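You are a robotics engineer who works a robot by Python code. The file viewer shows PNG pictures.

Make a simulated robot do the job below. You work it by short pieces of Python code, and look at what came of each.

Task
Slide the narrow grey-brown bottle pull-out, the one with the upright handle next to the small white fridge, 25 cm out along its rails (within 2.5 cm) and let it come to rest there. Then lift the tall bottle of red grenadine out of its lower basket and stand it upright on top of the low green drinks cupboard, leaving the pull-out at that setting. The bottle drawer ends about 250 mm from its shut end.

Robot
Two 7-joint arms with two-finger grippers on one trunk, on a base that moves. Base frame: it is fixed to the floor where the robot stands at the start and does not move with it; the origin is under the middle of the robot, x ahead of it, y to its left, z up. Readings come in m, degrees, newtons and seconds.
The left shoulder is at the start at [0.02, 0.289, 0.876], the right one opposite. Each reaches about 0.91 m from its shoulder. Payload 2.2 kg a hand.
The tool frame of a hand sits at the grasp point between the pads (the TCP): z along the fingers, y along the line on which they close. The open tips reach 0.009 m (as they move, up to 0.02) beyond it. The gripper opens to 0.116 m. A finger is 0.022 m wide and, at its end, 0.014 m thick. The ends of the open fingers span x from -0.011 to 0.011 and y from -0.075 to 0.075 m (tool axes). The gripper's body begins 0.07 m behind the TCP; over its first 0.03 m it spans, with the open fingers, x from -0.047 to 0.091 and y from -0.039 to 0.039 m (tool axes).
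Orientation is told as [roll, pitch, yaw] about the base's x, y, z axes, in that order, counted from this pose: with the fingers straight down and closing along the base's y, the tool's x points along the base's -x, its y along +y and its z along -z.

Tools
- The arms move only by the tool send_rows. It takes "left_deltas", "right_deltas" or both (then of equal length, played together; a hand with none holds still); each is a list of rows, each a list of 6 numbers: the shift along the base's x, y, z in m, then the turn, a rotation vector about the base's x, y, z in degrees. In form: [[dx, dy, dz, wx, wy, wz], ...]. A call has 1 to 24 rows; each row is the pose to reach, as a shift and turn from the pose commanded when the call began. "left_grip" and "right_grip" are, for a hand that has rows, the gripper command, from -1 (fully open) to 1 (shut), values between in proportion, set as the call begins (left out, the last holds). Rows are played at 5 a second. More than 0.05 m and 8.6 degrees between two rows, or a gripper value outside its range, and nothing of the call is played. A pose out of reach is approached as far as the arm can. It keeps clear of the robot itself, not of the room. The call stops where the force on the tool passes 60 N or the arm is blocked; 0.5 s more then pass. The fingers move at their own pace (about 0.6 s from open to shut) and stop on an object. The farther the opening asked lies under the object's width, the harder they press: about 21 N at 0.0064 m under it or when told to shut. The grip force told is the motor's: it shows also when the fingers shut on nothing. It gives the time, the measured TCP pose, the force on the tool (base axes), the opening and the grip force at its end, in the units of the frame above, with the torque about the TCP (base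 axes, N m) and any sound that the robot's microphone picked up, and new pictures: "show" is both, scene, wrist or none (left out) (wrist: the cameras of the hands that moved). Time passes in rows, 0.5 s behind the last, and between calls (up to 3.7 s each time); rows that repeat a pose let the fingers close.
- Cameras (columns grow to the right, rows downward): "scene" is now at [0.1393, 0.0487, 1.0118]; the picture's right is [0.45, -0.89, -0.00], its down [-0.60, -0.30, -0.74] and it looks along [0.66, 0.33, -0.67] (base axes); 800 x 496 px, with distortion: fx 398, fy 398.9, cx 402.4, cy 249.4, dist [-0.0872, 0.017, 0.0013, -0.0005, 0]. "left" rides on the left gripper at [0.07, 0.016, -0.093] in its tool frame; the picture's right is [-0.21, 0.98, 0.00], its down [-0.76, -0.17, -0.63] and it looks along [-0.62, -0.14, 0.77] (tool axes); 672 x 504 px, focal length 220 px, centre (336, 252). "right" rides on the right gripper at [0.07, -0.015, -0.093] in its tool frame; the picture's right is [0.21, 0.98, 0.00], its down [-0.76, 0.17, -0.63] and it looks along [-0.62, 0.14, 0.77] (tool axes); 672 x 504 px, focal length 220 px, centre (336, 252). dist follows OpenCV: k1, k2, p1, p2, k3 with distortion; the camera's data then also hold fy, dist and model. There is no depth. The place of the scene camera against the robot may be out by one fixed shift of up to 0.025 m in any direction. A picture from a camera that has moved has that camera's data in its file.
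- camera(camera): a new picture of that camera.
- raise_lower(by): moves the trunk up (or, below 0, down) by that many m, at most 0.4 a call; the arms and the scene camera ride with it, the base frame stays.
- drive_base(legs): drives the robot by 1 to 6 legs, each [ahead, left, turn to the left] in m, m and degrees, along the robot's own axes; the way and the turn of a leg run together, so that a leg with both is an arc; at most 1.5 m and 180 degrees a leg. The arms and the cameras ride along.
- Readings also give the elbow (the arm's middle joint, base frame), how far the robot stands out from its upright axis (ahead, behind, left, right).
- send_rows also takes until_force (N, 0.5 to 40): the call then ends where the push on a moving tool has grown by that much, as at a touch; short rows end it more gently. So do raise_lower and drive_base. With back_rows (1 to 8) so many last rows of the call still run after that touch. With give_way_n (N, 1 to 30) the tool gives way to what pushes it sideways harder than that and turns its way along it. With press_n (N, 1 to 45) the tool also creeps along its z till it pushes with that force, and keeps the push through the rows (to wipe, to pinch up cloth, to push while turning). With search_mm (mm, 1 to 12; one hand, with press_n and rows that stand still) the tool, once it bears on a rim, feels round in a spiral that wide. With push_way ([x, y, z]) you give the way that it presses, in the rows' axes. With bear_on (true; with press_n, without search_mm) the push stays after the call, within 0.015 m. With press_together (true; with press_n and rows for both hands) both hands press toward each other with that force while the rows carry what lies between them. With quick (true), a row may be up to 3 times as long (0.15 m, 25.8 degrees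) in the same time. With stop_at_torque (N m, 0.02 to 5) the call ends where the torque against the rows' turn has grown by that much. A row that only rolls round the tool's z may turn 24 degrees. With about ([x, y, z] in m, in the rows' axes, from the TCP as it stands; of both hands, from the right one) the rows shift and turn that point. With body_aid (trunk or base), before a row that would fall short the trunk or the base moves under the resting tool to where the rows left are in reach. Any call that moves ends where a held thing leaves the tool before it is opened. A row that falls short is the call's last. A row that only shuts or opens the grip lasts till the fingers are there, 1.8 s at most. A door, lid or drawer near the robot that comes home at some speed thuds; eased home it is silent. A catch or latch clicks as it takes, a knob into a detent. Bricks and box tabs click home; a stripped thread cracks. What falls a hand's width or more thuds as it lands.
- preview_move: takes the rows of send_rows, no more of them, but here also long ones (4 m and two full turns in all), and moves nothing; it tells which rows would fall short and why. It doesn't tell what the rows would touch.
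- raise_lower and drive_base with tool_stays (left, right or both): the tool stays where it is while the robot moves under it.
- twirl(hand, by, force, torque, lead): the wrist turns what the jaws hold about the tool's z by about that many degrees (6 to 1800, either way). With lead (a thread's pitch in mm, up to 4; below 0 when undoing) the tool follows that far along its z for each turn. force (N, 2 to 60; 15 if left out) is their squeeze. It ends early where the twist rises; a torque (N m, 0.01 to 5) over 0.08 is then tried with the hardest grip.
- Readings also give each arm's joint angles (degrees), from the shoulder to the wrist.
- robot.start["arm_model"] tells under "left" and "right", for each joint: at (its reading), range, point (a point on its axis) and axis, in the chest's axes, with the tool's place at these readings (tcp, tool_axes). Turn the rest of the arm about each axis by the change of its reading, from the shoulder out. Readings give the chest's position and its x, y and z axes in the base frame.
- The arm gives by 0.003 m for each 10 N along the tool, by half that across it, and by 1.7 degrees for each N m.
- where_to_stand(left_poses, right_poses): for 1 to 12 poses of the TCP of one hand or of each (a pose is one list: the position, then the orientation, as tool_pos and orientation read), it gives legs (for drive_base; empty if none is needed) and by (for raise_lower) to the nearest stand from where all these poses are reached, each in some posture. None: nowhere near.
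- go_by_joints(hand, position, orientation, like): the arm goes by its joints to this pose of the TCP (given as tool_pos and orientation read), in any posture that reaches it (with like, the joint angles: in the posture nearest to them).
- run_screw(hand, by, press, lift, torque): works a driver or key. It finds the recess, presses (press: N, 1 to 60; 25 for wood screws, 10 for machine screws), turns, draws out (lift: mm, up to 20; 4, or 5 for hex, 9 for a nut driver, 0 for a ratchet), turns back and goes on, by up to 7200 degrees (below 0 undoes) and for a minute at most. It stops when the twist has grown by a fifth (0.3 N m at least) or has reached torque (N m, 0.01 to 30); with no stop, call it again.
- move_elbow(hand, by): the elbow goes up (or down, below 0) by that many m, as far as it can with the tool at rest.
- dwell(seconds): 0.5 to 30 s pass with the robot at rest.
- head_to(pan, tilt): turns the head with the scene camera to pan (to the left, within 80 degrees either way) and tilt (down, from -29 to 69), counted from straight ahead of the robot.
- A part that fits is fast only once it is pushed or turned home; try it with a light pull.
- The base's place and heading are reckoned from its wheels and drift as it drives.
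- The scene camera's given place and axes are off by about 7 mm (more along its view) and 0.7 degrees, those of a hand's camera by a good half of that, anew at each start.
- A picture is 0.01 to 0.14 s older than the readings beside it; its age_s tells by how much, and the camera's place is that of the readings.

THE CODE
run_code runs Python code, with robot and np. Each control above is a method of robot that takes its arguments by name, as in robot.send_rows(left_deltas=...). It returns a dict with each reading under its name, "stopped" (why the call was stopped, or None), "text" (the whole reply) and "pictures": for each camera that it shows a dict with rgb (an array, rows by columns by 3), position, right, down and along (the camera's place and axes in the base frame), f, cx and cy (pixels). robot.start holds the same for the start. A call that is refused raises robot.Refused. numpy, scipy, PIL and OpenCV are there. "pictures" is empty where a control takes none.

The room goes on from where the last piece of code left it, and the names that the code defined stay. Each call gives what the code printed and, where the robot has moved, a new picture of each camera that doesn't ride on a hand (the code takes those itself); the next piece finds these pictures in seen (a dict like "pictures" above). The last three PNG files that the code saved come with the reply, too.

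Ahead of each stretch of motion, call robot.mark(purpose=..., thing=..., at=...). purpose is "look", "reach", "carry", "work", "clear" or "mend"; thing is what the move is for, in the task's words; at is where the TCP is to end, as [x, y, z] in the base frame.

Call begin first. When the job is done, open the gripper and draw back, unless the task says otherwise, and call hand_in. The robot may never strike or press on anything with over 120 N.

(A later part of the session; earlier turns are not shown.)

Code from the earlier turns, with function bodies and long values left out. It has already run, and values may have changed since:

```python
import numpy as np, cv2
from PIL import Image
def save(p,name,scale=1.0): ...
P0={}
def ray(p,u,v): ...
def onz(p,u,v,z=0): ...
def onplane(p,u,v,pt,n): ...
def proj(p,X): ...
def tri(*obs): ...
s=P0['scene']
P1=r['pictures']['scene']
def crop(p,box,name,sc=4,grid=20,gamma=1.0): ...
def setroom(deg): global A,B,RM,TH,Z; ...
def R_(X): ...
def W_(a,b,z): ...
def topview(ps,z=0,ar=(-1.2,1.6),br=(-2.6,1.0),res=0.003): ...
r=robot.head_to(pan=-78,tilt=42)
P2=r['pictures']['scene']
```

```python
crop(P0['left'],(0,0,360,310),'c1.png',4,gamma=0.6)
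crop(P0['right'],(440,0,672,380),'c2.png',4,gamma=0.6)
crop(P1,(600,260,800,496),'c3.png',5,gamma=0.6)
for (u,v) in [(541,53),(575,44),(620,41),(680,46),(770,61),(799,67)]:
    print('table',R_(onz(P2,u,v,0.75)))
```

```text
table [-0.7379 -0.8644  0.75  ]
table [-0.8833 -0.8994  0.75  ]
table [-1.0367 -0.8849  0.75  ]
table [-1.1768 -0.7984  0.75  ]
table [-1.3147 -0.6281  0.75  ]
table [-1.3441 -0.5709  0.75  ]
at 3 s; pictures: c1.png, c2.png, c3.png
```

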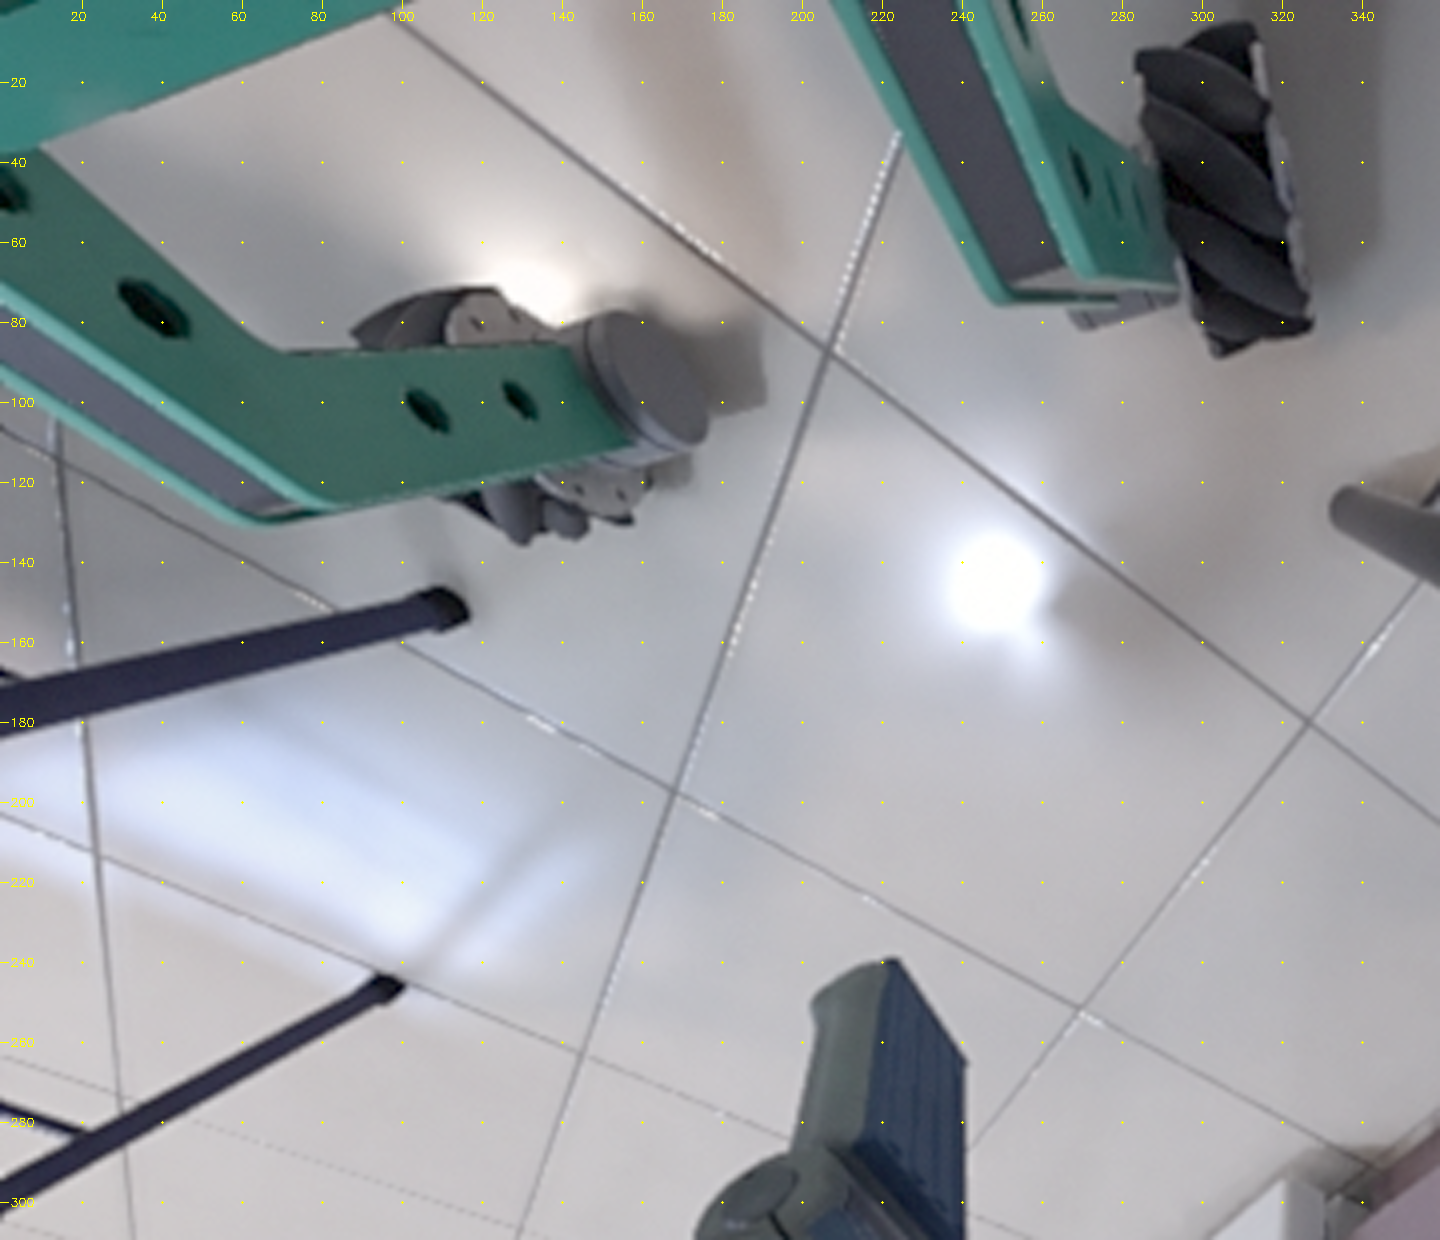

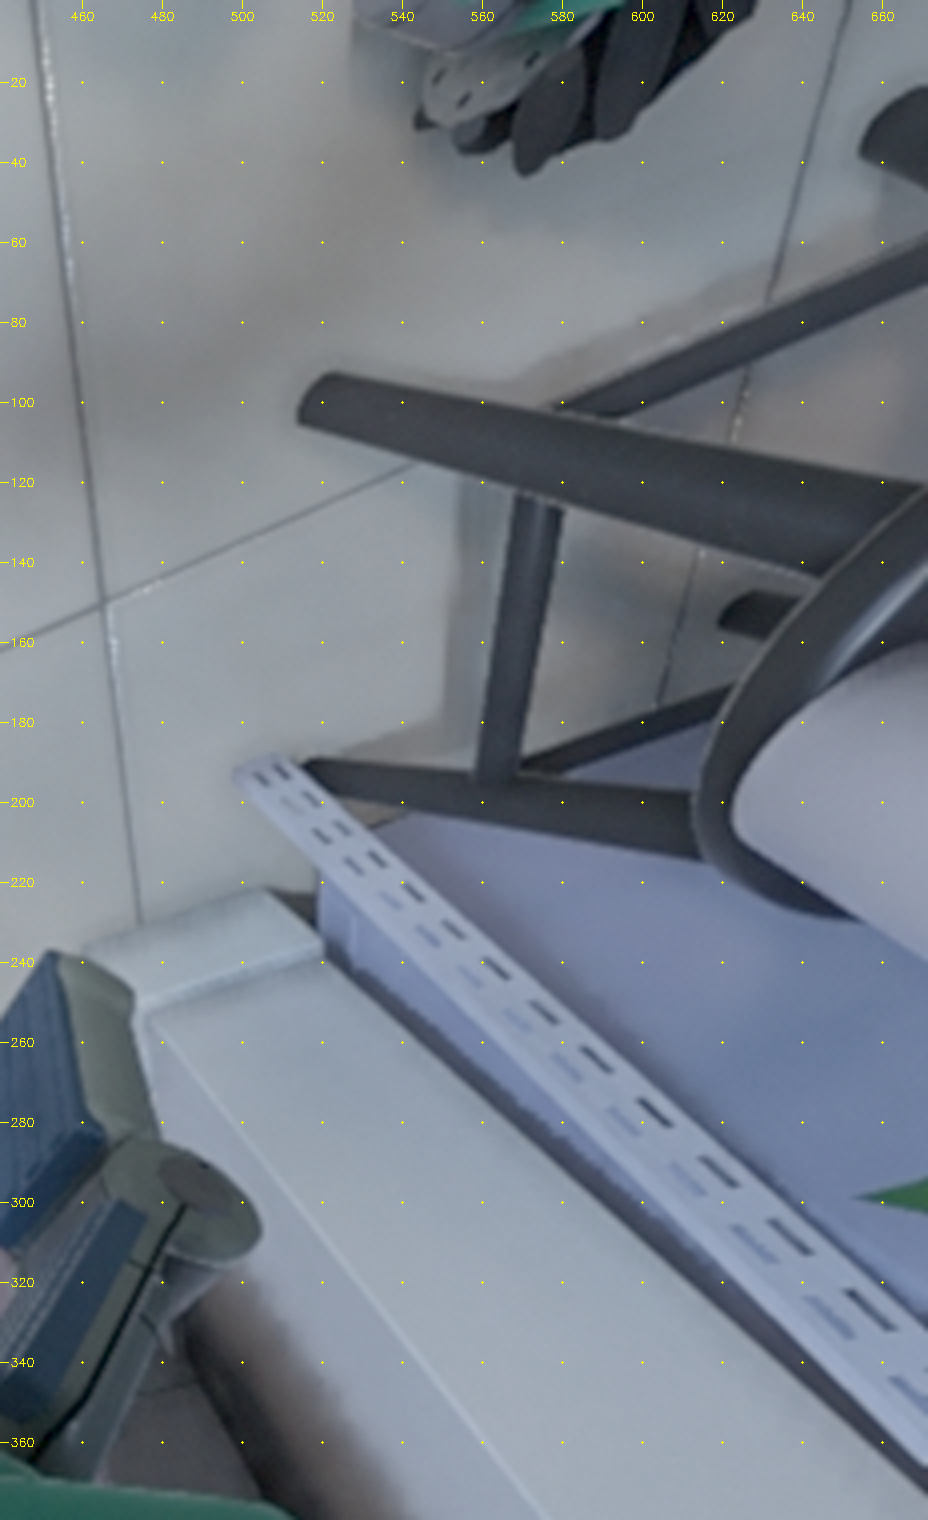

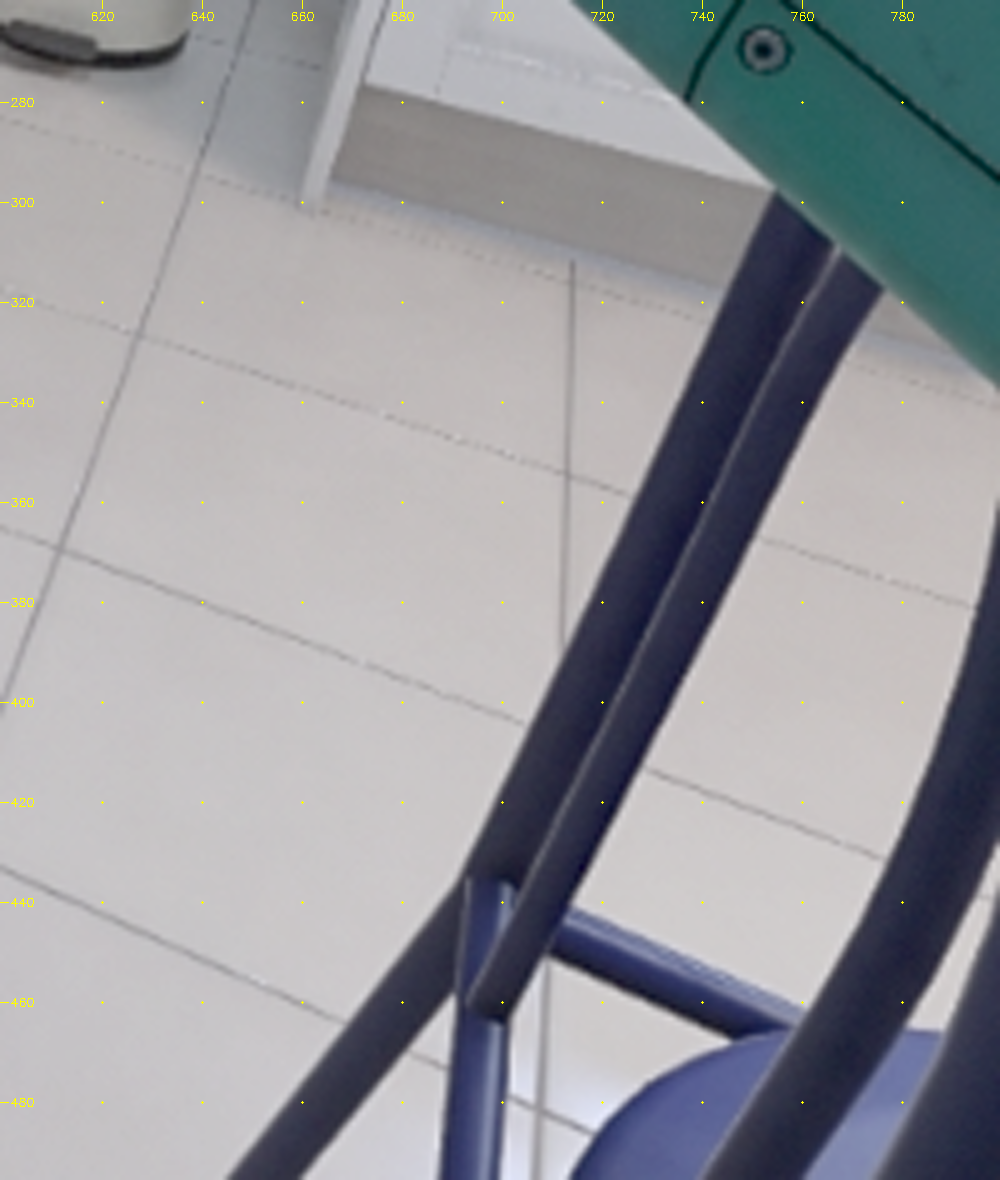

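```python
L=P0['left'];Rr=P0['right'];S=P0['scene']
def pr(n,X,e=None): print(n,'base',np.array(X),'room',R_(X),'' if e is None else np.round(e,4))
pr('chair leg1',onz(L,113,152,0.005)); pr('chair leg2',onz(L,98,246,0.005)); pr('chair leg2 R',onz(Rr,116,89,0.005))
pr('stool leg',onz(L,333,127,0.0)); pr('stool leg R',onz(Rr,516,99,0.0)); pr('stool leg2 R',onz(Rr,657,32,0)); pr('stool leg3',onz(Rr,515,191,0)); pr('rail foot',onz(Rr,502,191,0))
pr('wall foot',onz(Rr,505,222,0));pr('wall foot2',onz(Rr,461,236,0))
for z in (0.06,0.076,0.1):
    print(z)
    pr('Lwheel front out',onz(L,328,81,z)); pr('Lwheel front in',onz(L,304,88,z)); pr('Lwheel rear out',onz(L,313,7,z));pr('Lwheel rear in',onz(L,284,13,z))
    pr('Lwheel R',onz(Rr,571,43,z))
    pr('Rwheel front',onz(L,130,135,z)); pr('Rwheel rear',onz(L,115,71,z)); pr('hub',onz(L,162,94,z))
pr('handle top foot',*tri((S,517.7,220.5),(P1,243.5,369.5),(Rr,0,0))) if 0 else None
pr('handle top foot',*tri((S,517.7,220.5),(P1,243.5,369.5)))
pr('handle bot foot',*tri((S,507.5,265.3),(P1,254,415)))
pr('door BL',*tri((S,471.8,316.5),(P1,243,487.5),(Rr,426,280)))
pr('door TL',*tri((S,520,6),(P1,155,178)))
pr('plinth',onz(S,461.5,325.5)); pr('plinth R',onz(Rr,420,268))
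crop(Rr,(350,250,480,370),'c2.png',8,gamma=0.6,grid=10)
crop(P1,(200,350,340,496),'c3.png',7,gamma=0.6,grid=10)
```

```text
chair leg1 base [ 0.2945 -0.3517  0.005 ] room [ 0.0156 -0.4584  0.005 ] 
chair leg2 base [ 0.5375 -0.6552  0.005 ] room [ 0.0202 -0.8472  0.005 ] 
chair leg2 R base [ 0.5348 -0.6474  0.005 ] room [ 0.0229 -0.8394  0.005 ] 
stool leg base [0.3606 0.2086 0.    ] room [ 0.4126 -0.0576  0.    ] 
stool leg R base [0.3652 0.2085 0.    ] room [ 0.4162 -0.0605  0.    ] 
stool leg2 R base [0.2155 0.3966 0.    ] room [0.414  0.1798 0.    ] 
stool leg3 base [0.5519 0.3601 0.    ] room [ 0.6566 -0.056   0.    ] 
rail foot base [0.5598 0.3241 0.    ] room [ 0.6407 -0.0893  0.    ] 
wall foot base [0.647  0.4025 0.    ] room [ 0.7577 -0.0812  0.    ] 
wall foot2 base [0.7245 0.2982 0.    ] room [ 0.7545 -0.2111  0.    ] 
0.06
Lwheel front out base [0.2721 0.2196 0.06  ] room [0.3496 0.0056 0.06  ] 
Lwheel front in base [0.2726 0.1708 0.06  ] room [ 0.3199 -0.0332  0.06  ] 
Lwheel rear out base [0.1722 0.2183 0.06  ] room [0.2701 0.066  0.06  ] 
Lwheel rear in base [0.1684 0.1687 0.06  ] room [0.2365 0.0293 0.06  ] 
Lwheel R base [0.2782 0.2044 0.06  ] room [ 0.345  -0.0102  0.06  ] 
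Rwheel front base [ 0.27   -0.2308  0.06  ] room [ 0.0707 -0.3481  0.06  ] 
Rwheel rear base [ 0.1708 -0.1721  0.06  ] room [ 0.0286 -0.2408  0.06  ] 
hub base [ 0.2209 -0.1098  0.06  ] room [ 0.1065 -0.2225  0.06  ] 
0.076
Lwheel front out base [0.2719 0.2202 0.076 ] room [0.3498 0.0061 0.076 ] 
Lwheel front in base [0.2723 0.1728 0.076 ] room [ 0.321  -0.0315  0.076 ] 
Lwheel rear out base [0.1749 0.2189 0.076 ] room [0.2726 0.0648 0.076 ] 
Lwheel rear in base [0.1712 0.1708 0.076 ] room [0.24   0.0292 0.076 ] 
Lwheel R base [0.282  0.1925 0.076 ] room [ 0.3408 -0.0219  0.076 ] 
Rwheel front base [ 0.2698 -0.2169  0.076 ] room [ 0.0791 -0.337   0.076 ] 
Rwheel rear base [ 0.1735 -0.16    0.076 ] room [ 0.0383 -0.2329  0.076 ] 
hub base [ 0.2222 -0.0995  0.076 ] room [ 0.1138 -0.2152  0.076 ] 
0.1
Lwheel front out base [0.2715 0.221  0.1   ] room [0.35  0.007 0.1  ] 
Lwheel front in base [0.2719 0.1758 0.1   ] room [ 0.3225 -0.0289  0.1   ] 
Lwheel rear out base [0.179  0.2198 0.1   ] room [0.2764 0.063  0.1   ] 
Lwheel rear in base [0.1754 0.1738 0.1   ] room [0.2453 0.029  0.1   ] 
Lwheel R base [0.2878 0.1747 0.1   ] room [ 0.3344 -0.0395  0.1   ] 
Rwheel front base [ 0.2695 -0.1961  0.1   ] room [ 0.0916 -0.3205  0.1   ] 
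Rwheel rear base [ 0.1777 -0.1418  0.1   ] room [ 0.0527 -0.2211  0.1   ] 
hub base [ 0.2241 -0.0841  0.1   ] room [ 0.1248 -0.2042  0.1   ] 
handle top foot base [0.8524 0.1273 0.4796] room [ 0.7501 -0.4245  0.4796] [0.0039 0.0039]
handle bot foot base [0.8462 0.1261 0.352 ] room [ 0.7445 -0.4216  0.352 ] [0.0022 0.0022]
door BL base [0.8425 0.1904 0.1192] room [ 0.7811 -0.3686  0.1192] [0.0082 0.0015 0.007 ]
door TL base [0.8532 0.1983 0.8882] room [ 0.7944 -0.369   0.8882] [0.0021 0.0021]
plinth base [0.8999 0.2255 0.    ] room [ 0.848  -0.3764  0.    ] 
plinth R base [0.8864 0.2315 0.    ] room [ 0.841  -0.3633  0.    ]
at 3 s; pictures: c2.png, c3.png
```

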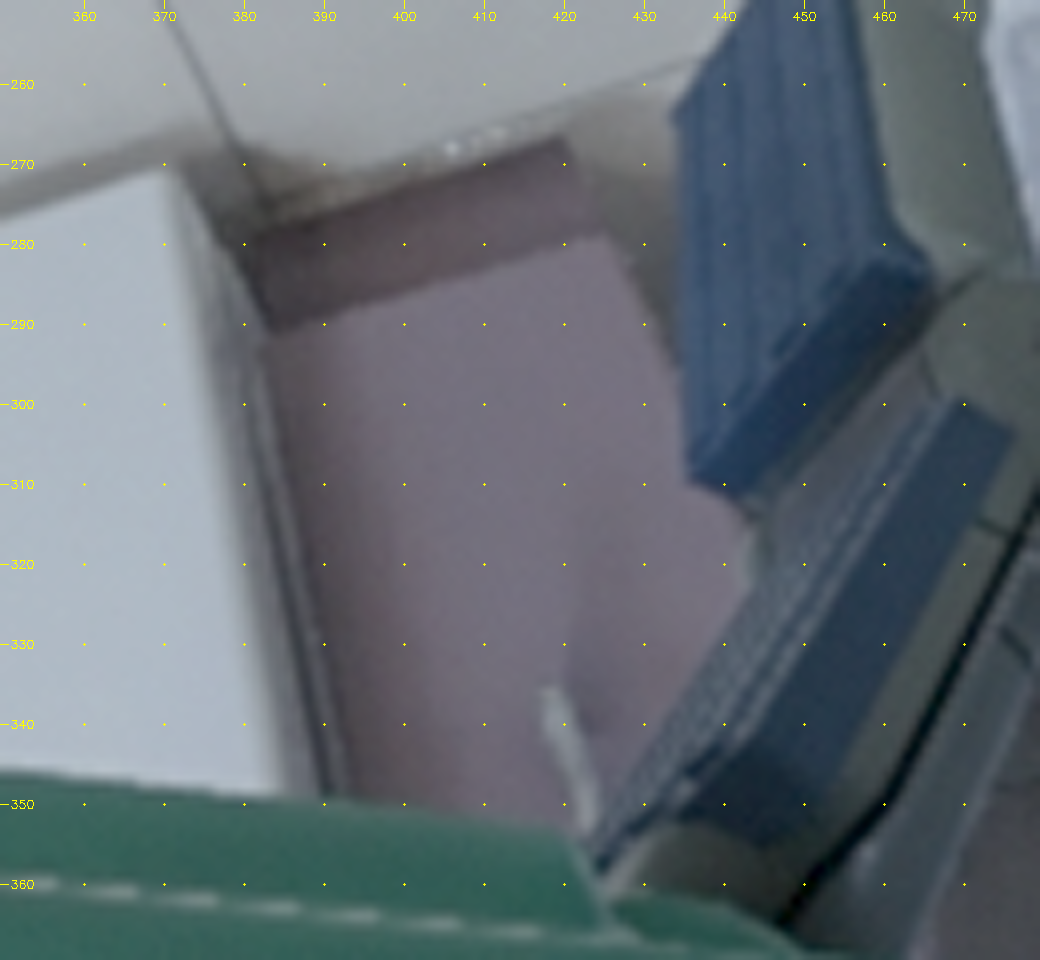

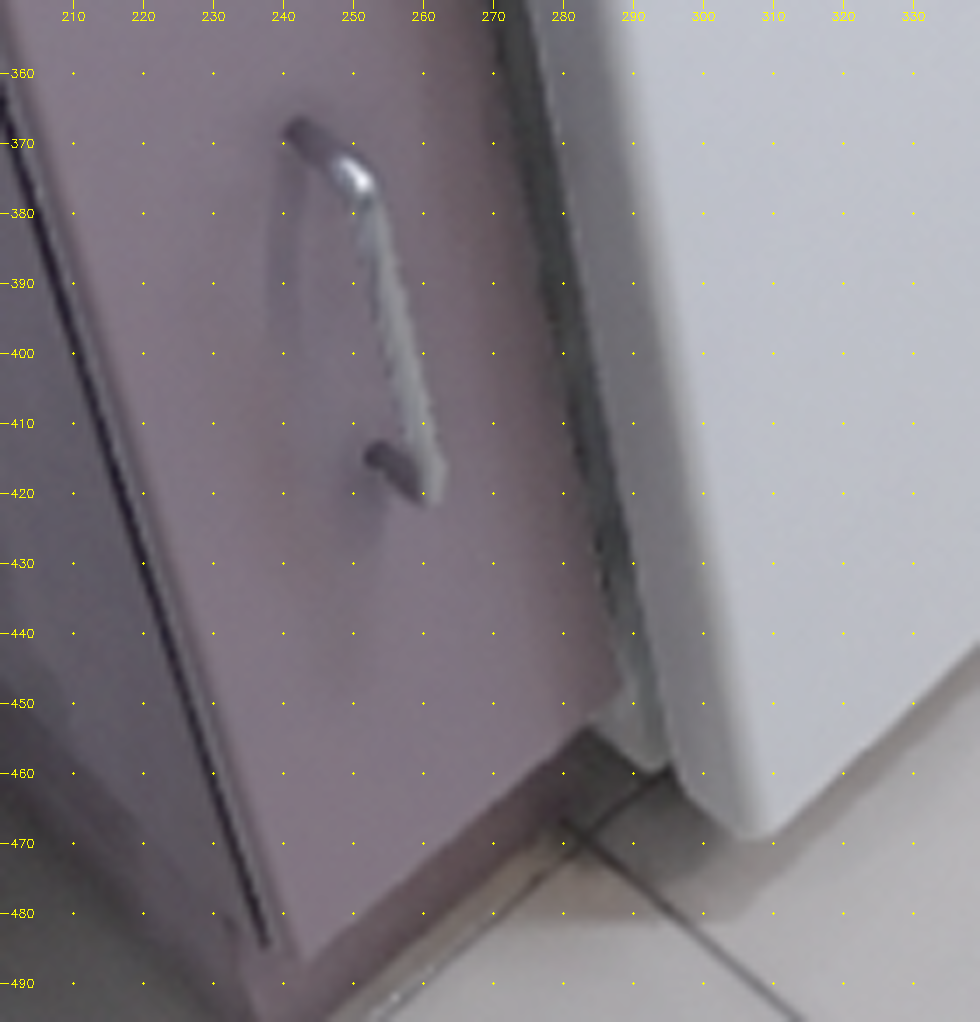

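```python
pr('fridge BL',*tri((S,528,334.5),(P1,308,469),(Rr,370.5,271),(L,321,295)))
pr('handle bottom bend',*tri((S,513,271),(P1,261,419.5),(Rr,418.3,336.5)))
for a0 in (0.785,):
    for n,(p,u,v) in dict(topfootS=(S,517.7,220.5),botfootS=(S,507.5,265.3),topfoot1=(P1,242.3,368.5),botfoot1=(P1,253.3,414.5),TL=(P1,155,178),TR=(P1,235,162),BL=(P1,243,487),BLs=(S,471.8,316.5),boxBL=(P1,174,171),boxTL=(P1,158,106),boxTR=(P1,338,90)).items():
        pr(n,onplane(p,u,v,A*a0,A))
for a0 in (0.735,):
    for n,(p,u,v) in dict(frTL=(P1,260,163),frTR=(P1,427,128),frBR=(P1,422,365),frBRs=(S,681,304),hfoot1=(P1,419,148),hfoot2=(P1,418,248)).items():
        pr(n,onplane(p,u,v,A*a0,A))
for n,(p,u,v) in dict(htop=(P1,431,141),hbot=(P1,428,257)).items(): pr(n,onplane(p,u,v,B*-1.06,B))
for a0 in (0.85,0.88):
    for n,(p,u,v) in dict(gTR=(P1,510,104),gTM=(P1,467,111),gTL=(P1,412,121),gB=(P1,424,325),gBs=(S,706,268),gB2=(P2,23,220)).items():
        pr(n+str(a0),onplane(p,u,v,A*a0,A))
for z in (0.2,0.25,0.3,0.35,0.4):
    print(z,'chassis',onz(L,100,0,z),onz(L,0,37,z),'knee',onz(L,63,130,z),onz(L,80,127,z),onz(L,250,75,z),onz(L,268,68,z))
for z in (0.25,0.3,0.35):
    print(z,'seat',[R_(onz(S,u,v,z))[:2] for u,v in [(244,410),(295,462),(350,430),(300,349)]],[R_(onz(L,u,v,z))[:2] for u,v in [(376,150),(490,32),(556,95),(420,65)]])
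for a0 in (0.45,0.5,0.55,0.6): pr('flower',onplane(S,260,228,A*a0,A))
pr('leaf tip',*tri((S,402,317),(L,392,312),(Rr,654,299)))
print(robot.preview_move(left_deltas=[[0,-0.1,0,0,0,0]],right_deltas=[[-0.14,0,0,0,0,0]]))
```

```text
fridge BL base [0.9089 0.0357 0.0455] room [ 0.7381 -0.5314  0.0455] [0.012  0.0024 0.0085 0.0052]
handle bottom bend base [0.8726 0.1182 0.3044] room [ 0.7603 -0.4441  0.3044] [0.0104 0.0004 0.0104]
topfootS base [0.8918 0.1336 0.4546] room [ 0.785  -0.4438  0.4546] 
botfootS base [0.8929 0.1322 0.3113] room [ 0.785  -0.4455  0.3113] 
topfoot1 base [0.8898 0.1361 0.4478] room [ 0.785  -0.4406  0.4478] 
botfoot1 base [0.8896 0.1364 0.3072] room [ 0.785  -0.4402  0.3072] 
TL base [0.8442 0.1945 0.8884] room [ 0.785  -0.3665  0.8884] 
TR base [0.9328 0.0811 0.8859] room [ 0.785  -0.5104  0.8859] 
BL base [0.8457 0.1925 0.1148] room [ 0.785  -0.369   0.1148] 
BLs base [0.8487 0.1887 0.1242] room [ 0.785  -0.3738  0.1242] 
boxBL base [0.8639 0.1693 0.8929] room [ 0.785  -0.3985  0.8929] 
boxTL base [0.8621 0.1716 0.996 ] room [ 0.785  -0.3955  0.996 ] 
boxTR base [ 1.101  -0.1341  0.9962] room [ 0.785  -0.7835  0.9962] 
frTL base [0.9057 0.0346 0.8867] room [ 0.735  -0.5303  0.8867] 
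frTR base [ 1.2362 -0.3885  0.8852] room [ 0.735  -1.0672  0.8852] 
frBR base [ 1.2415 -0.3952  0.0414] room [ 0.735  -1.0757  0.0414] 
frBRs base [ 1.2411 -0.3948  0.0618] room [ 0.735  -1.0752  0.0618] 
hfoot1 base [ 1.2133 -0.3591  0.8355] room [ 0.735  -1.0299  0.8355] 
hfoot2 base [ 1.2158 -0.3623  0.5315] room [ 0.735  -1.0341  0.5315] 
htop base [ 1.2168 -0.3945  0.8525] room [ 0.7159 -1.06    0.8525] 
hbot base [ 1.2155 -0.3955  0.4968] room [ 0.7144 -1.06    0.4968] 
gTR0.85 base [ 1.8472 -0.9836  0.8897] room [ 0.85   -1.9124  0.8897] 
gTM0.85 base [ 1.5982 -0.665   0.8889] room [ 0.85   -1.508   0.8889] 
gTL0.85 base [ 1.3813 -0.3873  0.8863] room [ 0.85   -1.1556  0.8863] 
gB0.85 base [ 1.443  -0.4663  0.0666] room [ 0.85   -1.2559  0.0666] 
gBs0.85 base [ 1.4534 -0.4796  0.0721] room [ 0.85   -1.2727  0.0721] 
gB20.85 base [ 1.8259 -0.9564  0.0883] room [ 0.85   -1.8777  0.0883] 
gTR0.88 base [ 1.9153 -1.0221  0.8834] room [ 0.88   -1.9846  0.8834] 
gTM0.88 base [ 1.6563 -0.6906  0.8826] room [ 0.88   -1.5639  0.8826] 
gTL0.88 base [ 1.4306 -0.4017  0.8799] room [ 0.88   -1.1973  0.8799] 
gB0.88 base [ 1.4948 -0.4839  0.0271] room [ 0.88   -1.3016  0.0271] 
gBs0.88 base [ 1.5089 -0.5019  0.0324] room [ 0.88   -1.3244  0.0324] 
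gB20.88 base [ 1.887  -0.9859  0.0562] room [ 0.88   -1.9387  0.0562] 
0.2 chassis [ 0.1347 -0.0283  0.2   ] [ 0.1335 -0.1847  0.2   ] knee [ 0.2389 -0.2099  0.2   ] [ 0.2413 -0.179   0.2   ] [0.2397 0.1178 0.2   ] [0.238  0.1459 0.2   ]
0.25 chassis [0.1508 0.0049 0.25  ] [ 0.1498 -0.132   0.25  ] knee [ 0.242  -0.1541  0.25  ] [ 0.2441 -0.127   0.25  ] [0.2427 0.1328 0.25  ] [0.2412 0.1574 0.25  ]
0.3 chassis [0.1669 0.0381 0.3   ] [ 0.166  -0.0794  0.3   ] knee [ 0.2451 -0.0983  0.3   ] [ 0.2469 -0.0751  0.3   ] [0.2457 0.1478 0.3   ] [0.2444 0.1688 0.3   ]
0.35 chassis [0.183  0.0713 0.35  ] [ 0.1822 -0.0267  0.35  ] knee [ 0.2482 -0.0425  0.35  ] [ 0.2497 -0.0231  0.35  ] [0.2487 0.1628 0.35  ] [0.2477 0.1803 0.35  ]
0.4 chassis [0.1991 0.1045 0.4   ] [0.1985 0.026  0.4   ] knee [0.2513 0.0134 0.4   ] [0.2525 0.0289 0.4   ] [0.2517 0.1778 0.4   ] [0.2509 0.1918 0.4   ]
0.25 seat [array([0.5558, 0.1953]), array([0.4358, 0.0948]), array([ 0.4769, -0.0108]), array([0.6815, 0.0806])] [array([ 0.457 , -0.0057]), array([0.4655, 0.164 ]), array([0.5885, 0.1901]), array([0.4279, 0.0958])]
0.3 seat [array([0.5285, 0.1794]), array([0.4164, 0.0855]), array([ 0.4548, -0.0132]), array([0.6459, 0.0722])] [array([ 0.4424, -0.0013]), array([0.4497, 0.1442]), array([0.5552, 0.1667]), array([0.4175, 0.0858])]
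0.35 seat [array([0.5012, 0.1635]), array([0.397 , 0.0762]), array([ 0.4326, -0.0156]), array([0.6104, 0.0638])] [array([0.4278, 0.0031]), array([0.4339, 0.1245]), array([0.5219, 0.1432]), array([0.407 , 0.0757])]
flower base [0.3371 0.2994 0.7765] room [0.45   0.0284 0.7765] 
flower base [0.369  0.3398 0.7385] room [0.5    0.0406 0.7385] 
flower base [0.4009 0.3802 0.7006] room [0.55   0.0528 0.7006] 
flower base [0.4328 0.4206 0.6627] room [0.6    0.065  0.6627] 
leaf tip base [0.5465 0.26   0.412 ] room [ 0.5907 -0.1316  0.412 ] [0.01   0.0047 0.006 ]
{'stopped': None, 'text': 'every row is in reach', 'every row is in reach': '', 'pictures': {}}
at 3 s; pictures: scene
```

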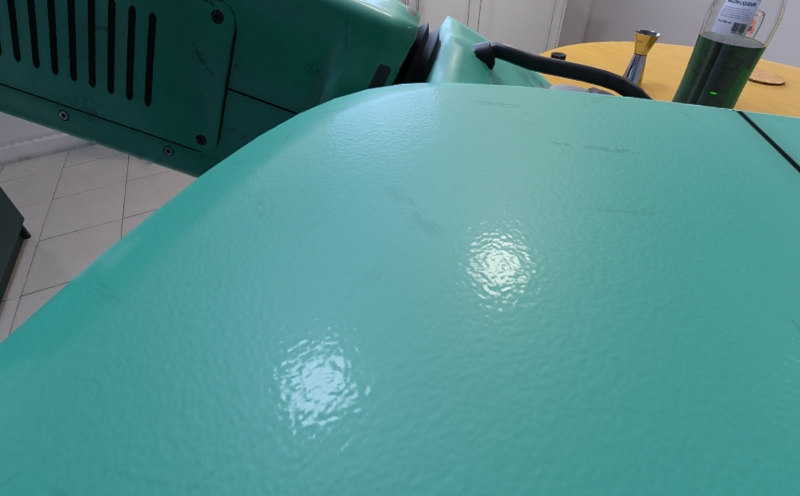

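```python
from scipy.spatial.transform import Rotation as Ro, Slerp
from scipy.optimize import minimize, least_squares
def se2(p,leg,t=1.0):
    x,y,h=p; f,l,w=leg[0]*t,leg[1]*t,np.radians(leg[2])*t
    if abs(w)<1e-6: dx,dy=f,l
    else: dx=(np.sin(w)*f-(1-np.cos(w))*l)/w; dy=((1-np.cos(w))*f+np.sin(w)*l)/w
    c,s_=np.cos(np.radians(h)),np.sin(np.radians(h))
    return np.array([x+c*dx-s_*dy,y+s_*dx+c*dy,h+np.degrees(w)])
def legto(p,q):
    c,s_=np.cos(np.radians(p[2])),np.sin(np.radians(p[2])); d=np.array(q[:2])-p[:2]
    dx,dy=c*d[0]+s_*d[1],-s_*d[0]+c*d[1]; w=np.radians(q[2]-p[2])
    if abs(w)<1e-6: return [dx,dy,0.]
    V=np.array([[np.sin(w),-(1-np.cos(w))],[1-np.cos(w),np.sin(w)]])/w
    f,l=np.linalg.solve(V,[dx,dy]); return [float(f),float(l),float(np.degrees(w))]
circ={'stool1':(0.428,-0.048,0.018),'stool2':(0.425,0.19,0.018),'stool3':(0.665,-0.048,0.018),'seat':(0.54,0.07,0.13),'rail':(0.645,-0.08,0.02),'chair1':(0.014,-0.458,0.016),'chair2':(0.019,-0.843,0.016)}
boxes={'fridge':(0.73,1.4,-1.08,-0.525),'pull':(0.785,1.4,-0.525,-0.365),'handle':(0.74,0.79,-0.45,-0.435),'wall':(0.755,1.4,-0.235,-0.08),'green':(0.85,1.4,-1.95,-1.1)}
def boxd(P,b):
    P=np.atleast_2d(P);dx=np.maximum(b[0]-P[:,0],P[:,0]-b[1]);dy=np.maximum(b[2]-P[:,1],P[:,1]-b[3])
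    return np.hypot(np.maximum(dx,0),np.maximum(dy,0))+np.minimum(np.maximum(dx,dy),0)
FP=(-0.312,0.285,-0.225,0.225)
edge=np.array([(x,y) for x in np.linspace(FP[0],FP[1],7) for y in FP[2:]]+[(x,y) for y in np.linspace(FP[2],FP[3],6) for x in FP[:2]])
def clear(p):
    c,s_=np.cos(np.radians(p[2])),np.sin(np.radians(p[2]));M=np.array([[c,-s_],[s_,c]]);o={}
    for n,(a,b,r_) in circ.items(): o[n]=boxd(M.T@(np.array([a,b])-p[:2]),FP)[0]-r_
    E=edge@M.T+p[:2]
    for n,b in boxes.items(): o[n]=boxd(E,b).min()
    return o
def path(ws,n=14):
    out=[]
    for p,q in zip(ws[:-1],ws[1:]):
        lg=legto(np.array(p),q); out+=[se2(p,lg,t) for t in np.linspace(0,1,n)]
    return out
p0=np.array([0.0037,0.001,-38.])
def cost(x):
    ws=[p0]+list(x.reshape(-1,3)*[1,1,100])+[np.array([0.36,-0.85,-88])]
    d=np.array([list(clear(p).values()) for p in path(ws,9)])
    ln=sum(np.sum((np.array(legto(np.array(p),q))*[1,1,0.006])**2) for p,q in zip(ws[:-1],ws[1:]))
    return np.log(np.exp(-d/0.008).sum())*0.008+0.03*ln
x0=np.array([[0.05,-0.1,-.42],[0.3,-0.34,-.47],[0.35,-0.55,-.7]]).ravel()
res=minimize(cost,x0,method='BFGS',options=dict(maxiter=60))
ws=[p0]+list(res.x.reshape(-1,3)*[1,1,100])+[np.array([0.36,-0.85,-88])]
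print(np.array(ws))
for p,q in zip(ws[:-1],ws[1:]):
    cs=[clear(x) for x in path([p,q],25)]
    print(np.round(legto(p,q),3),{k:round(min(c[k] for c in cs),3) for k in cs[0] if min(c[k] for c in cs)<0.13})
for p in path(ws,5):
    c,s_=np.cos(np.radians(p[2])),np.sin(np.radians(p[2]));M=np.array([[c,-s_],[s_,c]])
    print(p,'Lhand',M@[0.3,0.13]+p[:2],'Lelbow',M@[0.32,0.2]+p[:2],'Lsh',M@[0.02,0.29]+p[:2],'Rsh',M@[0.02,-0.29]+p[:2],'Rh',M@[0.33,-0.17]+p[:2])
```

```text
[[  0.0037   0.001  -38.    ]
 [ -0.0293  -0.0278 -41.4857]
 [  0.253   -0.2846 -44.1201]
 [  0.3696  -0.6222 -75.852 ]
 [  0.36    -0.85   -88.    ]]
[-0.007 -0.043 -3.486] {'stool1': np.float64(0.061), 'seat': np.float64(0.056), 'chair1': np.float64(0.06)}
[ 0.382  0.003 -2.634] {'stool1': np.float64(0.047), 'seat': np.float64(0.098), 'chair1': np.float64(0.049)}
[  0.355  -0.069 -31.732] {'stool1': np.float64(0.033), 'seat': np.float64(0.083), 'chair1': np.float64(0.042), 'fridge': np.float64(0.055), 'pull': np.float64(0.118), 'handle': np.float64(0.086)}
[  0.225  -0.042 -12.148] {'chair1': np.float64(0.064), 'chair2': np.float64(0.1), 'fridge': np.float64(0.073)}
[  0.0037   0.001  -38.    ] Lhand [ 0.3201 -0.0813] Lelbow [ 0.379  -0.0384] Lsh [0.198  0.2172] Rsh [-0.1591 -0.2398] Rh [ 0.1591 -0.3361]
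[ -0.0044  -0.0064 -38.8714] Lhand [ 0.3108 -0.0934] Lelbow [ 0.3703 -0.0515] Lsh [0.1932 0.2069] Rsh [-0.1708 -0.2447] Rh [ 0.1458 -0.3458]
[ -0.0126  -0.0136 -39.7429] Lhand [ 0.3012 -0.1055] Lelbow [ 0.3613 -0.0644] Lsh [0.1882 0.1966] Rsh [-0.1826 -0.2494] Rh [ 0.1325 -0.3553]
[ -0.0209  -0.0208 -40.6143] Lhand [ 0.2915 -0.1174] Lelbow [ 0.3522 -0.0773] Lsh [0.1831 0.1864] Rsh [-0.1945 -0.2539] Rh [ 0.1189 -0.3646]
[ -0.0293  -0.0278 -41.4857] Lhand [ 0.2815 -0.1291] Lelbow [ 0.3429 -0.0899] Lsh [0.1778 0.1762] Rsh [-0.2064 -0.2583] Rh [ 0.1053 -0.3737]
[ -0.0293  -0.0278 -41.4857] Lhand [ 0.2815 -0.1291] Lelbow [ 0.3429 -0.0899] Lsh [0.1778 0.1762] Rsh [-0.2064 -0.2583] Rh [ 0.1053 -0.3737]
[  0.0424  -0.0908 -42.1443] Lhand [ 0.352  -0.1957] Lelbow [ 0.4138 -0.1572] Lsh [0.2518 0.1109] Rsh [-0.1374 -0.3192] Rh [ 0.173  -0.4382]
[  0.1133  -0.1546 -42.8029] Lhand [ 0.4217 -0.263 ] Lelbow [ 0.484  -0.2252] Lsh [0.325  0.0446] Rsh [-0.0691 -0.3809] Rh [ 0.2399 -0.5035]
[  0.1835  -0.2192 -43.4615] Lhand [ 0.4907 -0.3312] Lelbow [ 0.5534 -0.2941] Lsh [ 0.3975 -0.0224] Rsh [-0.0014 -0.4434] Rh [ 0.3061 -0.5696]
[  0.253   -0.2846 -44.1201] Lhand [ 0.5588 -0.4001] Lelbow [ 0.6219 -0.3638] Lsh [ 0.4692 -0.0903] Rsh [ 0.0655 -0.5067] Rh [ 0.3715 -0.6364]
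[  0.253   -0.2846 -44.1201] Lhand [ 0.5588 -0.4001] Lelbow [ 0.6219 -0.3638] Lsh [ 0.4692 -0.0903] Rsh [ 0.0655 -0.5067] Rh [ 0.3715 -0.6364]
[  0.2995  -0.3621 -52.0531] Lhand [ 0.5865 -0.5187] Lelbow [ 0.654  -0.4915] Lsh [ 0.5405 -0.1995] Rsh [ 0.0831 -0.5562] Rh [ 0.3684 -0.7269]
[  0.3348  -0.4453 -59.9861] Lhand [ 0.5975 -0.64  ] Lelbow [ 0.6681 -0.6223] Lsh [ 0.596  -0.3175] Rsh [ 0.0937 -0.6077] Rh [ 0.3527 -0.8161]
[  0.3584  -0.5325 -67.9191] Lhand [ 0.5916 -0.7617] Lelbow [ 0.664  -0.7539] Lsh [ 0.6346 -0.4421] Rsh [ 0.0972 -0.6601] Rh [ 0.3249 -0.9022]
[  0.3696  -0.6222 -75.852 ] Lhand [ 0.569  -0.8813] Lelbow [ 0.6418 -0.8836] Lsh [ 0.6557 -0.5707] Rsh [ 0.0933 -0.7125] Rh [ 0.2855 -0.9838]
[  0.3696  -0.6222 -75.852 ] Lhand [ 0.569  -0.8813] Lelbow [ 0.6418 -0.8836] Lsh [ 0.6557 -0.5707] Rsh [ 0.0933 -0.7125] Rh [ 0.2855 -0.9838]
[  0.3718  -0.6793 -78.889 ] Lhand [ 0.5571 -0.9486] Lelbow [ 0.6297 -0.9547] Lsh [ 0.6602 -0.643 ] Rsh [ 0.0911 -0.7548] Rh [ 0.2685 -1.0359]
[  0.3709  -0.7364 -81.926 ] Lhand [ 0.5417 -1.0151] Lelbow [ 0.6138 -1.0251] Lsh [ 0.6608 -0.7154] Rsh [ 0.0865 -0.7969] Rh [ 0.2489 -1.087 ]
[  0.3669  -0.7933 -84.963 ] Lhand [ 0.5228 -1.0808] Lelbow [ 0.5943 -1.0945] Lsh [ 0.6576 -0.7878] Rsh [ 0.0798 -0.8387] Rh [ 0.2266 -1.137 ]
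[  0.36  -0.85 -88.  ] Lhand [ 0.5004 -1.1453] Lelbow [ 0.571  -1.1628] Lsh [ 0.6505 -0.8599] Rsh [ 0.0709 -0.8801] Rh [ 0.2016 -1.1857]
at 3 s; pictures: none, as the robot has not moved
```

```python
R0=np.diag([-1.,1,-1])
def ori2R(o): return Ro.from_euler('xyz',o,degrees=True).as_matrix()@R0
def R2ori(M): return Ro.from_matrix(M@R0.T).as_euler('xyz',degrees=True)
last=r
def upd(r_):
    global last
    last=r_; return r_
def pose(h): return np.array(last[h+'_tool_pos']),ori2R(last[h+'_orientation'])
def brief(r_,hs=('left',)):
    print('t',r_['time_s'],'stopped',r_['stopped'],'base',r_['robot x, y, heading'],'trunk',r_['trunk travel left (down, up)'],'out',r_['stands out'])
    for h in hs:
        print(h,'tcp room',R_(r_[h+'_tool_pos']),'ori',r_[h+'_orientation'],'F room',R_(r_[h+'_contact_force']),'M',r_[h+'_moment'],'open',r_[h+'_opening'],r_[h+'_gripper_force'],'q',r_[h+'_joint angles'],'elbow',R_(r_[h+'_elbow']))
    known=set(robot.start.keys())
    for k in r_:
        if k not in known: print('  ',k,':',r_[k])
def ease(n): 
    t=np.arange(1,n+1)/n; return t*t*(3-2*t)
robot.mark(purpose='reach',thing='bottle pull-out (hands in and trunk up for the narrow aisle)',at=[0.31,0.14,0.758])
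dl=np.array([0.31,0.14,0.508])-pose('left')[0]; dr=np.array([0.32,-0.14,0.508])-pose('right')[0]
e=ease(7)
r=upd(robot.send_rows(left_deltas=[list(dl*t)+[0,0,0] for t in e],right_deltas=[list(dr*t)+[0,0,0] for t in e]))
brief(r,('left','right'))
if r['stopped'] is None:
    r=upd(robot.raise_lower(by=0.25)); brief(r,('left','right'))
    r=upd(robot.head_to(pan=-5,tilt=55)); P3={'scene':r['pictures']['scene']}
    for c in ('left','right'):
        P3[c]=robot.camera(camera=c)['pictures'][c]; save(P3[c],c+'3.png',2)
```

```text
t 7.7 stopped None base [0.0023, 0.003, -0.0] trunk [-0.019, 0.471] out [0.425, 0.312, 0.352, 0.354]
left tcp room [ 0.3322 -0.0804  0.5113] ori [0.0, 0.1, 0.0] F room [ 0.1133 -0.3423 -0.7   ] M [0.01, 0.02, 0.03] open 0.1145 0.2 q [122.2, -6.7, 24.1, 128.9, 72.5, 17.6, -53.0] elbow [ 0.4099 -0.0263  1.0446]
right tcp room [ 0.1646 -0.3066  0.508 ] ori [0.1, 0.2, 0.0] F room [1.2805 0.0147 0.2   ] M [-0.01, 0.02, 0.01] open 0.1144 0.1 q [118.7, -0.3, 27.7, 127.4, -102.7, -24.6, 118.3] elbow [ 0.1111 -0.4351  1.0282]
   left joints allow a turn about the tool's z of : [90.0, -250.0]
   right joints allow a turn about the tool's z of : [60.0, -120.0]
t 11.4 stopped None base [0.0023, 0.003, -0.0] trunk [-0.269, 0.221] out [0.426, 0.312, 0.352, 0.354]
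left tcp room [ 0.3312 -0.0801  0.7602] ori [0.0, 0.1, 0.0] F room [ 0.3965  0.8323 -0.9   ] M [0.02, 0.0, -0.02] open 0.1145 0.0 q [121.7, -6.3, 24.3, 128.8, 72.2, 18.2, -52.9] elbow [ 0.4135 -0.0236  1.291 ]
right tcp room [ 0.1659 -0.3076  0.7572] ori [0.1, 0.2, 0.0] F room [0.2807 0.0345 0.5   ] M [0.0, -0.01, -0.01] open 0.1144 0.1 q [118.6, -0.3, 27.6, 127.3, -103.0, -24.6, 118.6] elbow [ 0.1114 -0.4327  1.2738]
at 13 s; pictures: scene, left3.png, right3.png
```

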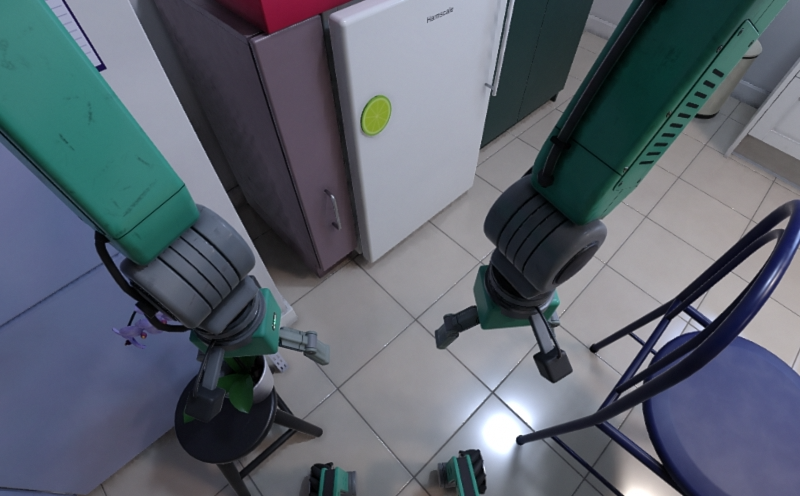

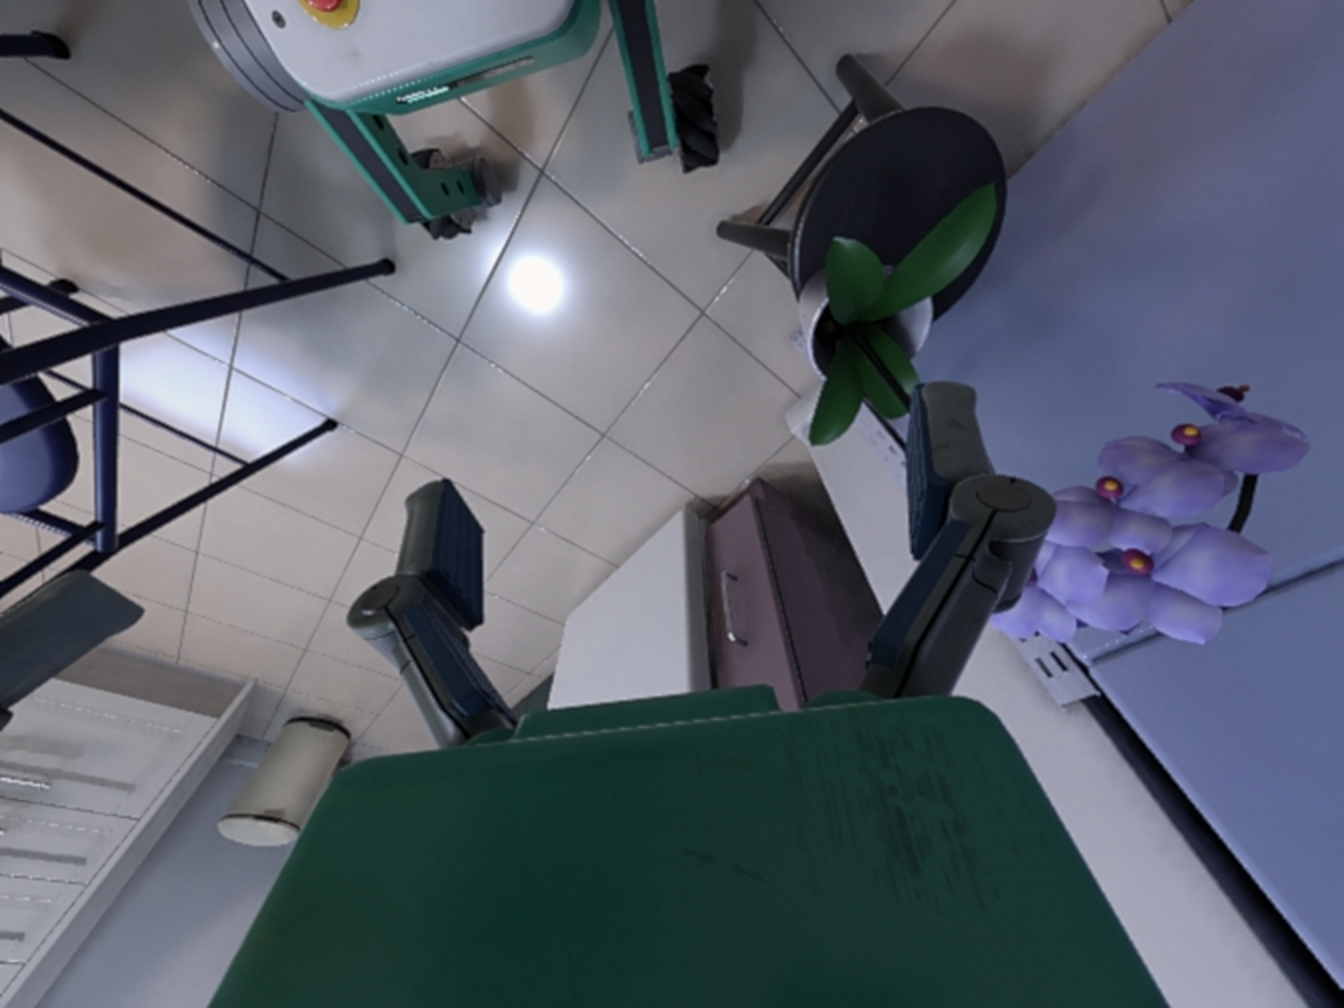

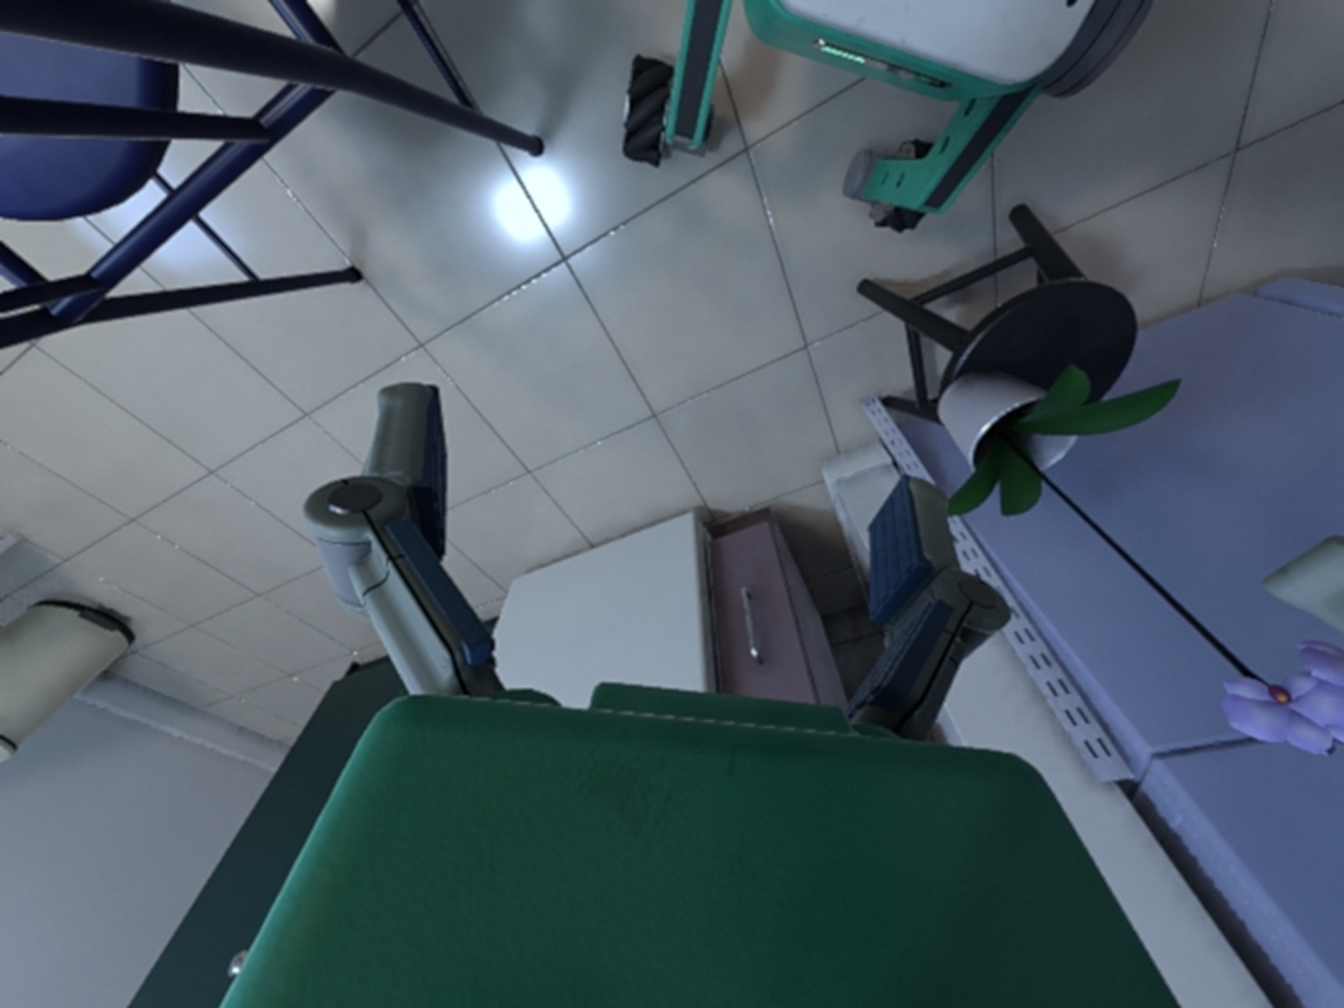

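```python
L3,R3,S3=P3['left'],P3['right'],P3['scene']
pr('flower right edge',*tri((L3,497,310),(R3,612,350)))
pr('leaf tip',*tri((L3,406,221),(R3,474,257),(S,402,317)))
pr('chair leg',*tri((L3,195,133.5),(R3,270,73),(S3,520,440)))
pr('stool leg',*tri((L3,360,114.5),(R3,430,143),(S3,321,433)))
pr('chassis logo',*tri((L3,211,48.5),(R3,420,25)))
for z in (0.3,0.35,0.4):
    print(z,'hipR',onz(L3,115,40,z),onz(L3,97,0,z),'hipL',onz(R3,560,32,z),onz(R3,576,0,z),'other side',onz(L3,329,0,z),onz(R3,342,0,z))
print('wheels',onz(S3,311,466,0.08),onz(S3,479,451,0.08),onz(L3,359,82,0.06),onz(R3,311,76,0.06))
for a0 in (-0.05,0,0.03): pr('chair top',onplane(S3,795,235,A*a0,A)); pr('chair side',onplane(S3,735,320,A*a0,A))
pr('chair crossbar',*tri((L3,54,272),(R3,30,157),(S3,675,305)))
pr('chair crossbar near',*tri((L3,53,167),(R3,160,35),(S3,600,415)))
crop(L3,(330,235,420,360),'c1.png',8,gamma=0.6,grid=10)
crop(R3,(340,245,430,360),'c2.png',8,gamma=0.6,grid=10)
crop(S3,(290,170,390,285),'c3.png',8,gamma=0.6,grid=10)
```

```text
flower right edge base [0.4602 0.2796 0.7077] room [ 0.5348 -0.063   0.7077] [0.0066 0.0066]
leaf tip base [0.5225 0.2501 0.4438] room [ 0.5657 -0.1246  0.4438] [0.0071 0.0047 0.0116]
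chair leg base [ 0.2927 -0.3561  0.0008] room [ 0.0114 -0.4608  0.0008] [0.0026 0.0077 0.0091]
stool leg base [0.364  0.2112 0.0016] room [ 0.4168 -0.0577  0.0016] [0.0022 0.0028 0.0021]
chassis logo base [ 0.1645 -0.0384  0.3554] room [ 0.1059 -0.1315  0.3554] [0.0009 0.0009]
0.3 hipR [ 0.1093 -0.2239  0.3   ] [ 0.0621 -0.2129  0.3   ] hipL [0.1085 0.2224 0.3   ] [0.0708 0.2165 0.3   ] other side [0.1457 0.1668 0.3   ] [ 0.1549 -0.1659  0.3   ]
0.35 hipR [ 0.1212 -0.1894  0.35  ] [ 0.0782 -0.1794  0.35  ] hipL [0.1212 0.1881 0.35  ] [0.0869 0.1827 0.35  ] other side [0.1543 0.166  0.35  ] [ 0.1634 -0.165   0.35  ]
0.4 hipR [ 0.1331 -0.1549  0.4   ] [ 0.0944 -0.1459  0.4   ] hipL [0.1339 0.1538 0.4   ] [0.1031 0.149  0.4   ] other side [0.1629 0.1651 0.4   ] [ 0.1719 -0.1641  0.4   ]
wheels [0.2677 0.2208 0.08  ] [ 0.2654 -0.2259  0.08  ] [0.2747 0.2176 0.06  ] [ 0.2714 -0.2222  0.06  ]
chair top base [ 0.3956 -0.5876  0.8269] room [-0.05   -0.7066  0.8269] 
chair side base [ 0.2998 -0.465   0.7805] room [-0.05   -0.551   0.7805] 
chair top base [ 0.3086 -0.395   0.9641] room [ 0.     -0.5013  0.9641] 
chair side base [ 0.2447 -0.3132  0.9331] room [ 0.     -0.3974  0.9331] 
chair top base [ 0.2564 -0.2795  1.0464] room [ 0.03   -0.3781  1.0464] 
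chair side base [ 0.2116 -0.2221  1.0246] room [ 0.03   -0.3053  1.0246] 
chair crossbar base [ 0.4891 -0.6923  0.4167] room [-0.0408 -0.8467  0.4167] [0.0002 0.0038 0.004 ]
chair crossbar near base [ 0.2631 -0.4157  0.412 ] room [-0.0486 -0.4896  0.412 ] [0.0018 0.005  0.0055]
at 13 s; pictures: c1.png, c2.png, c3.png
```

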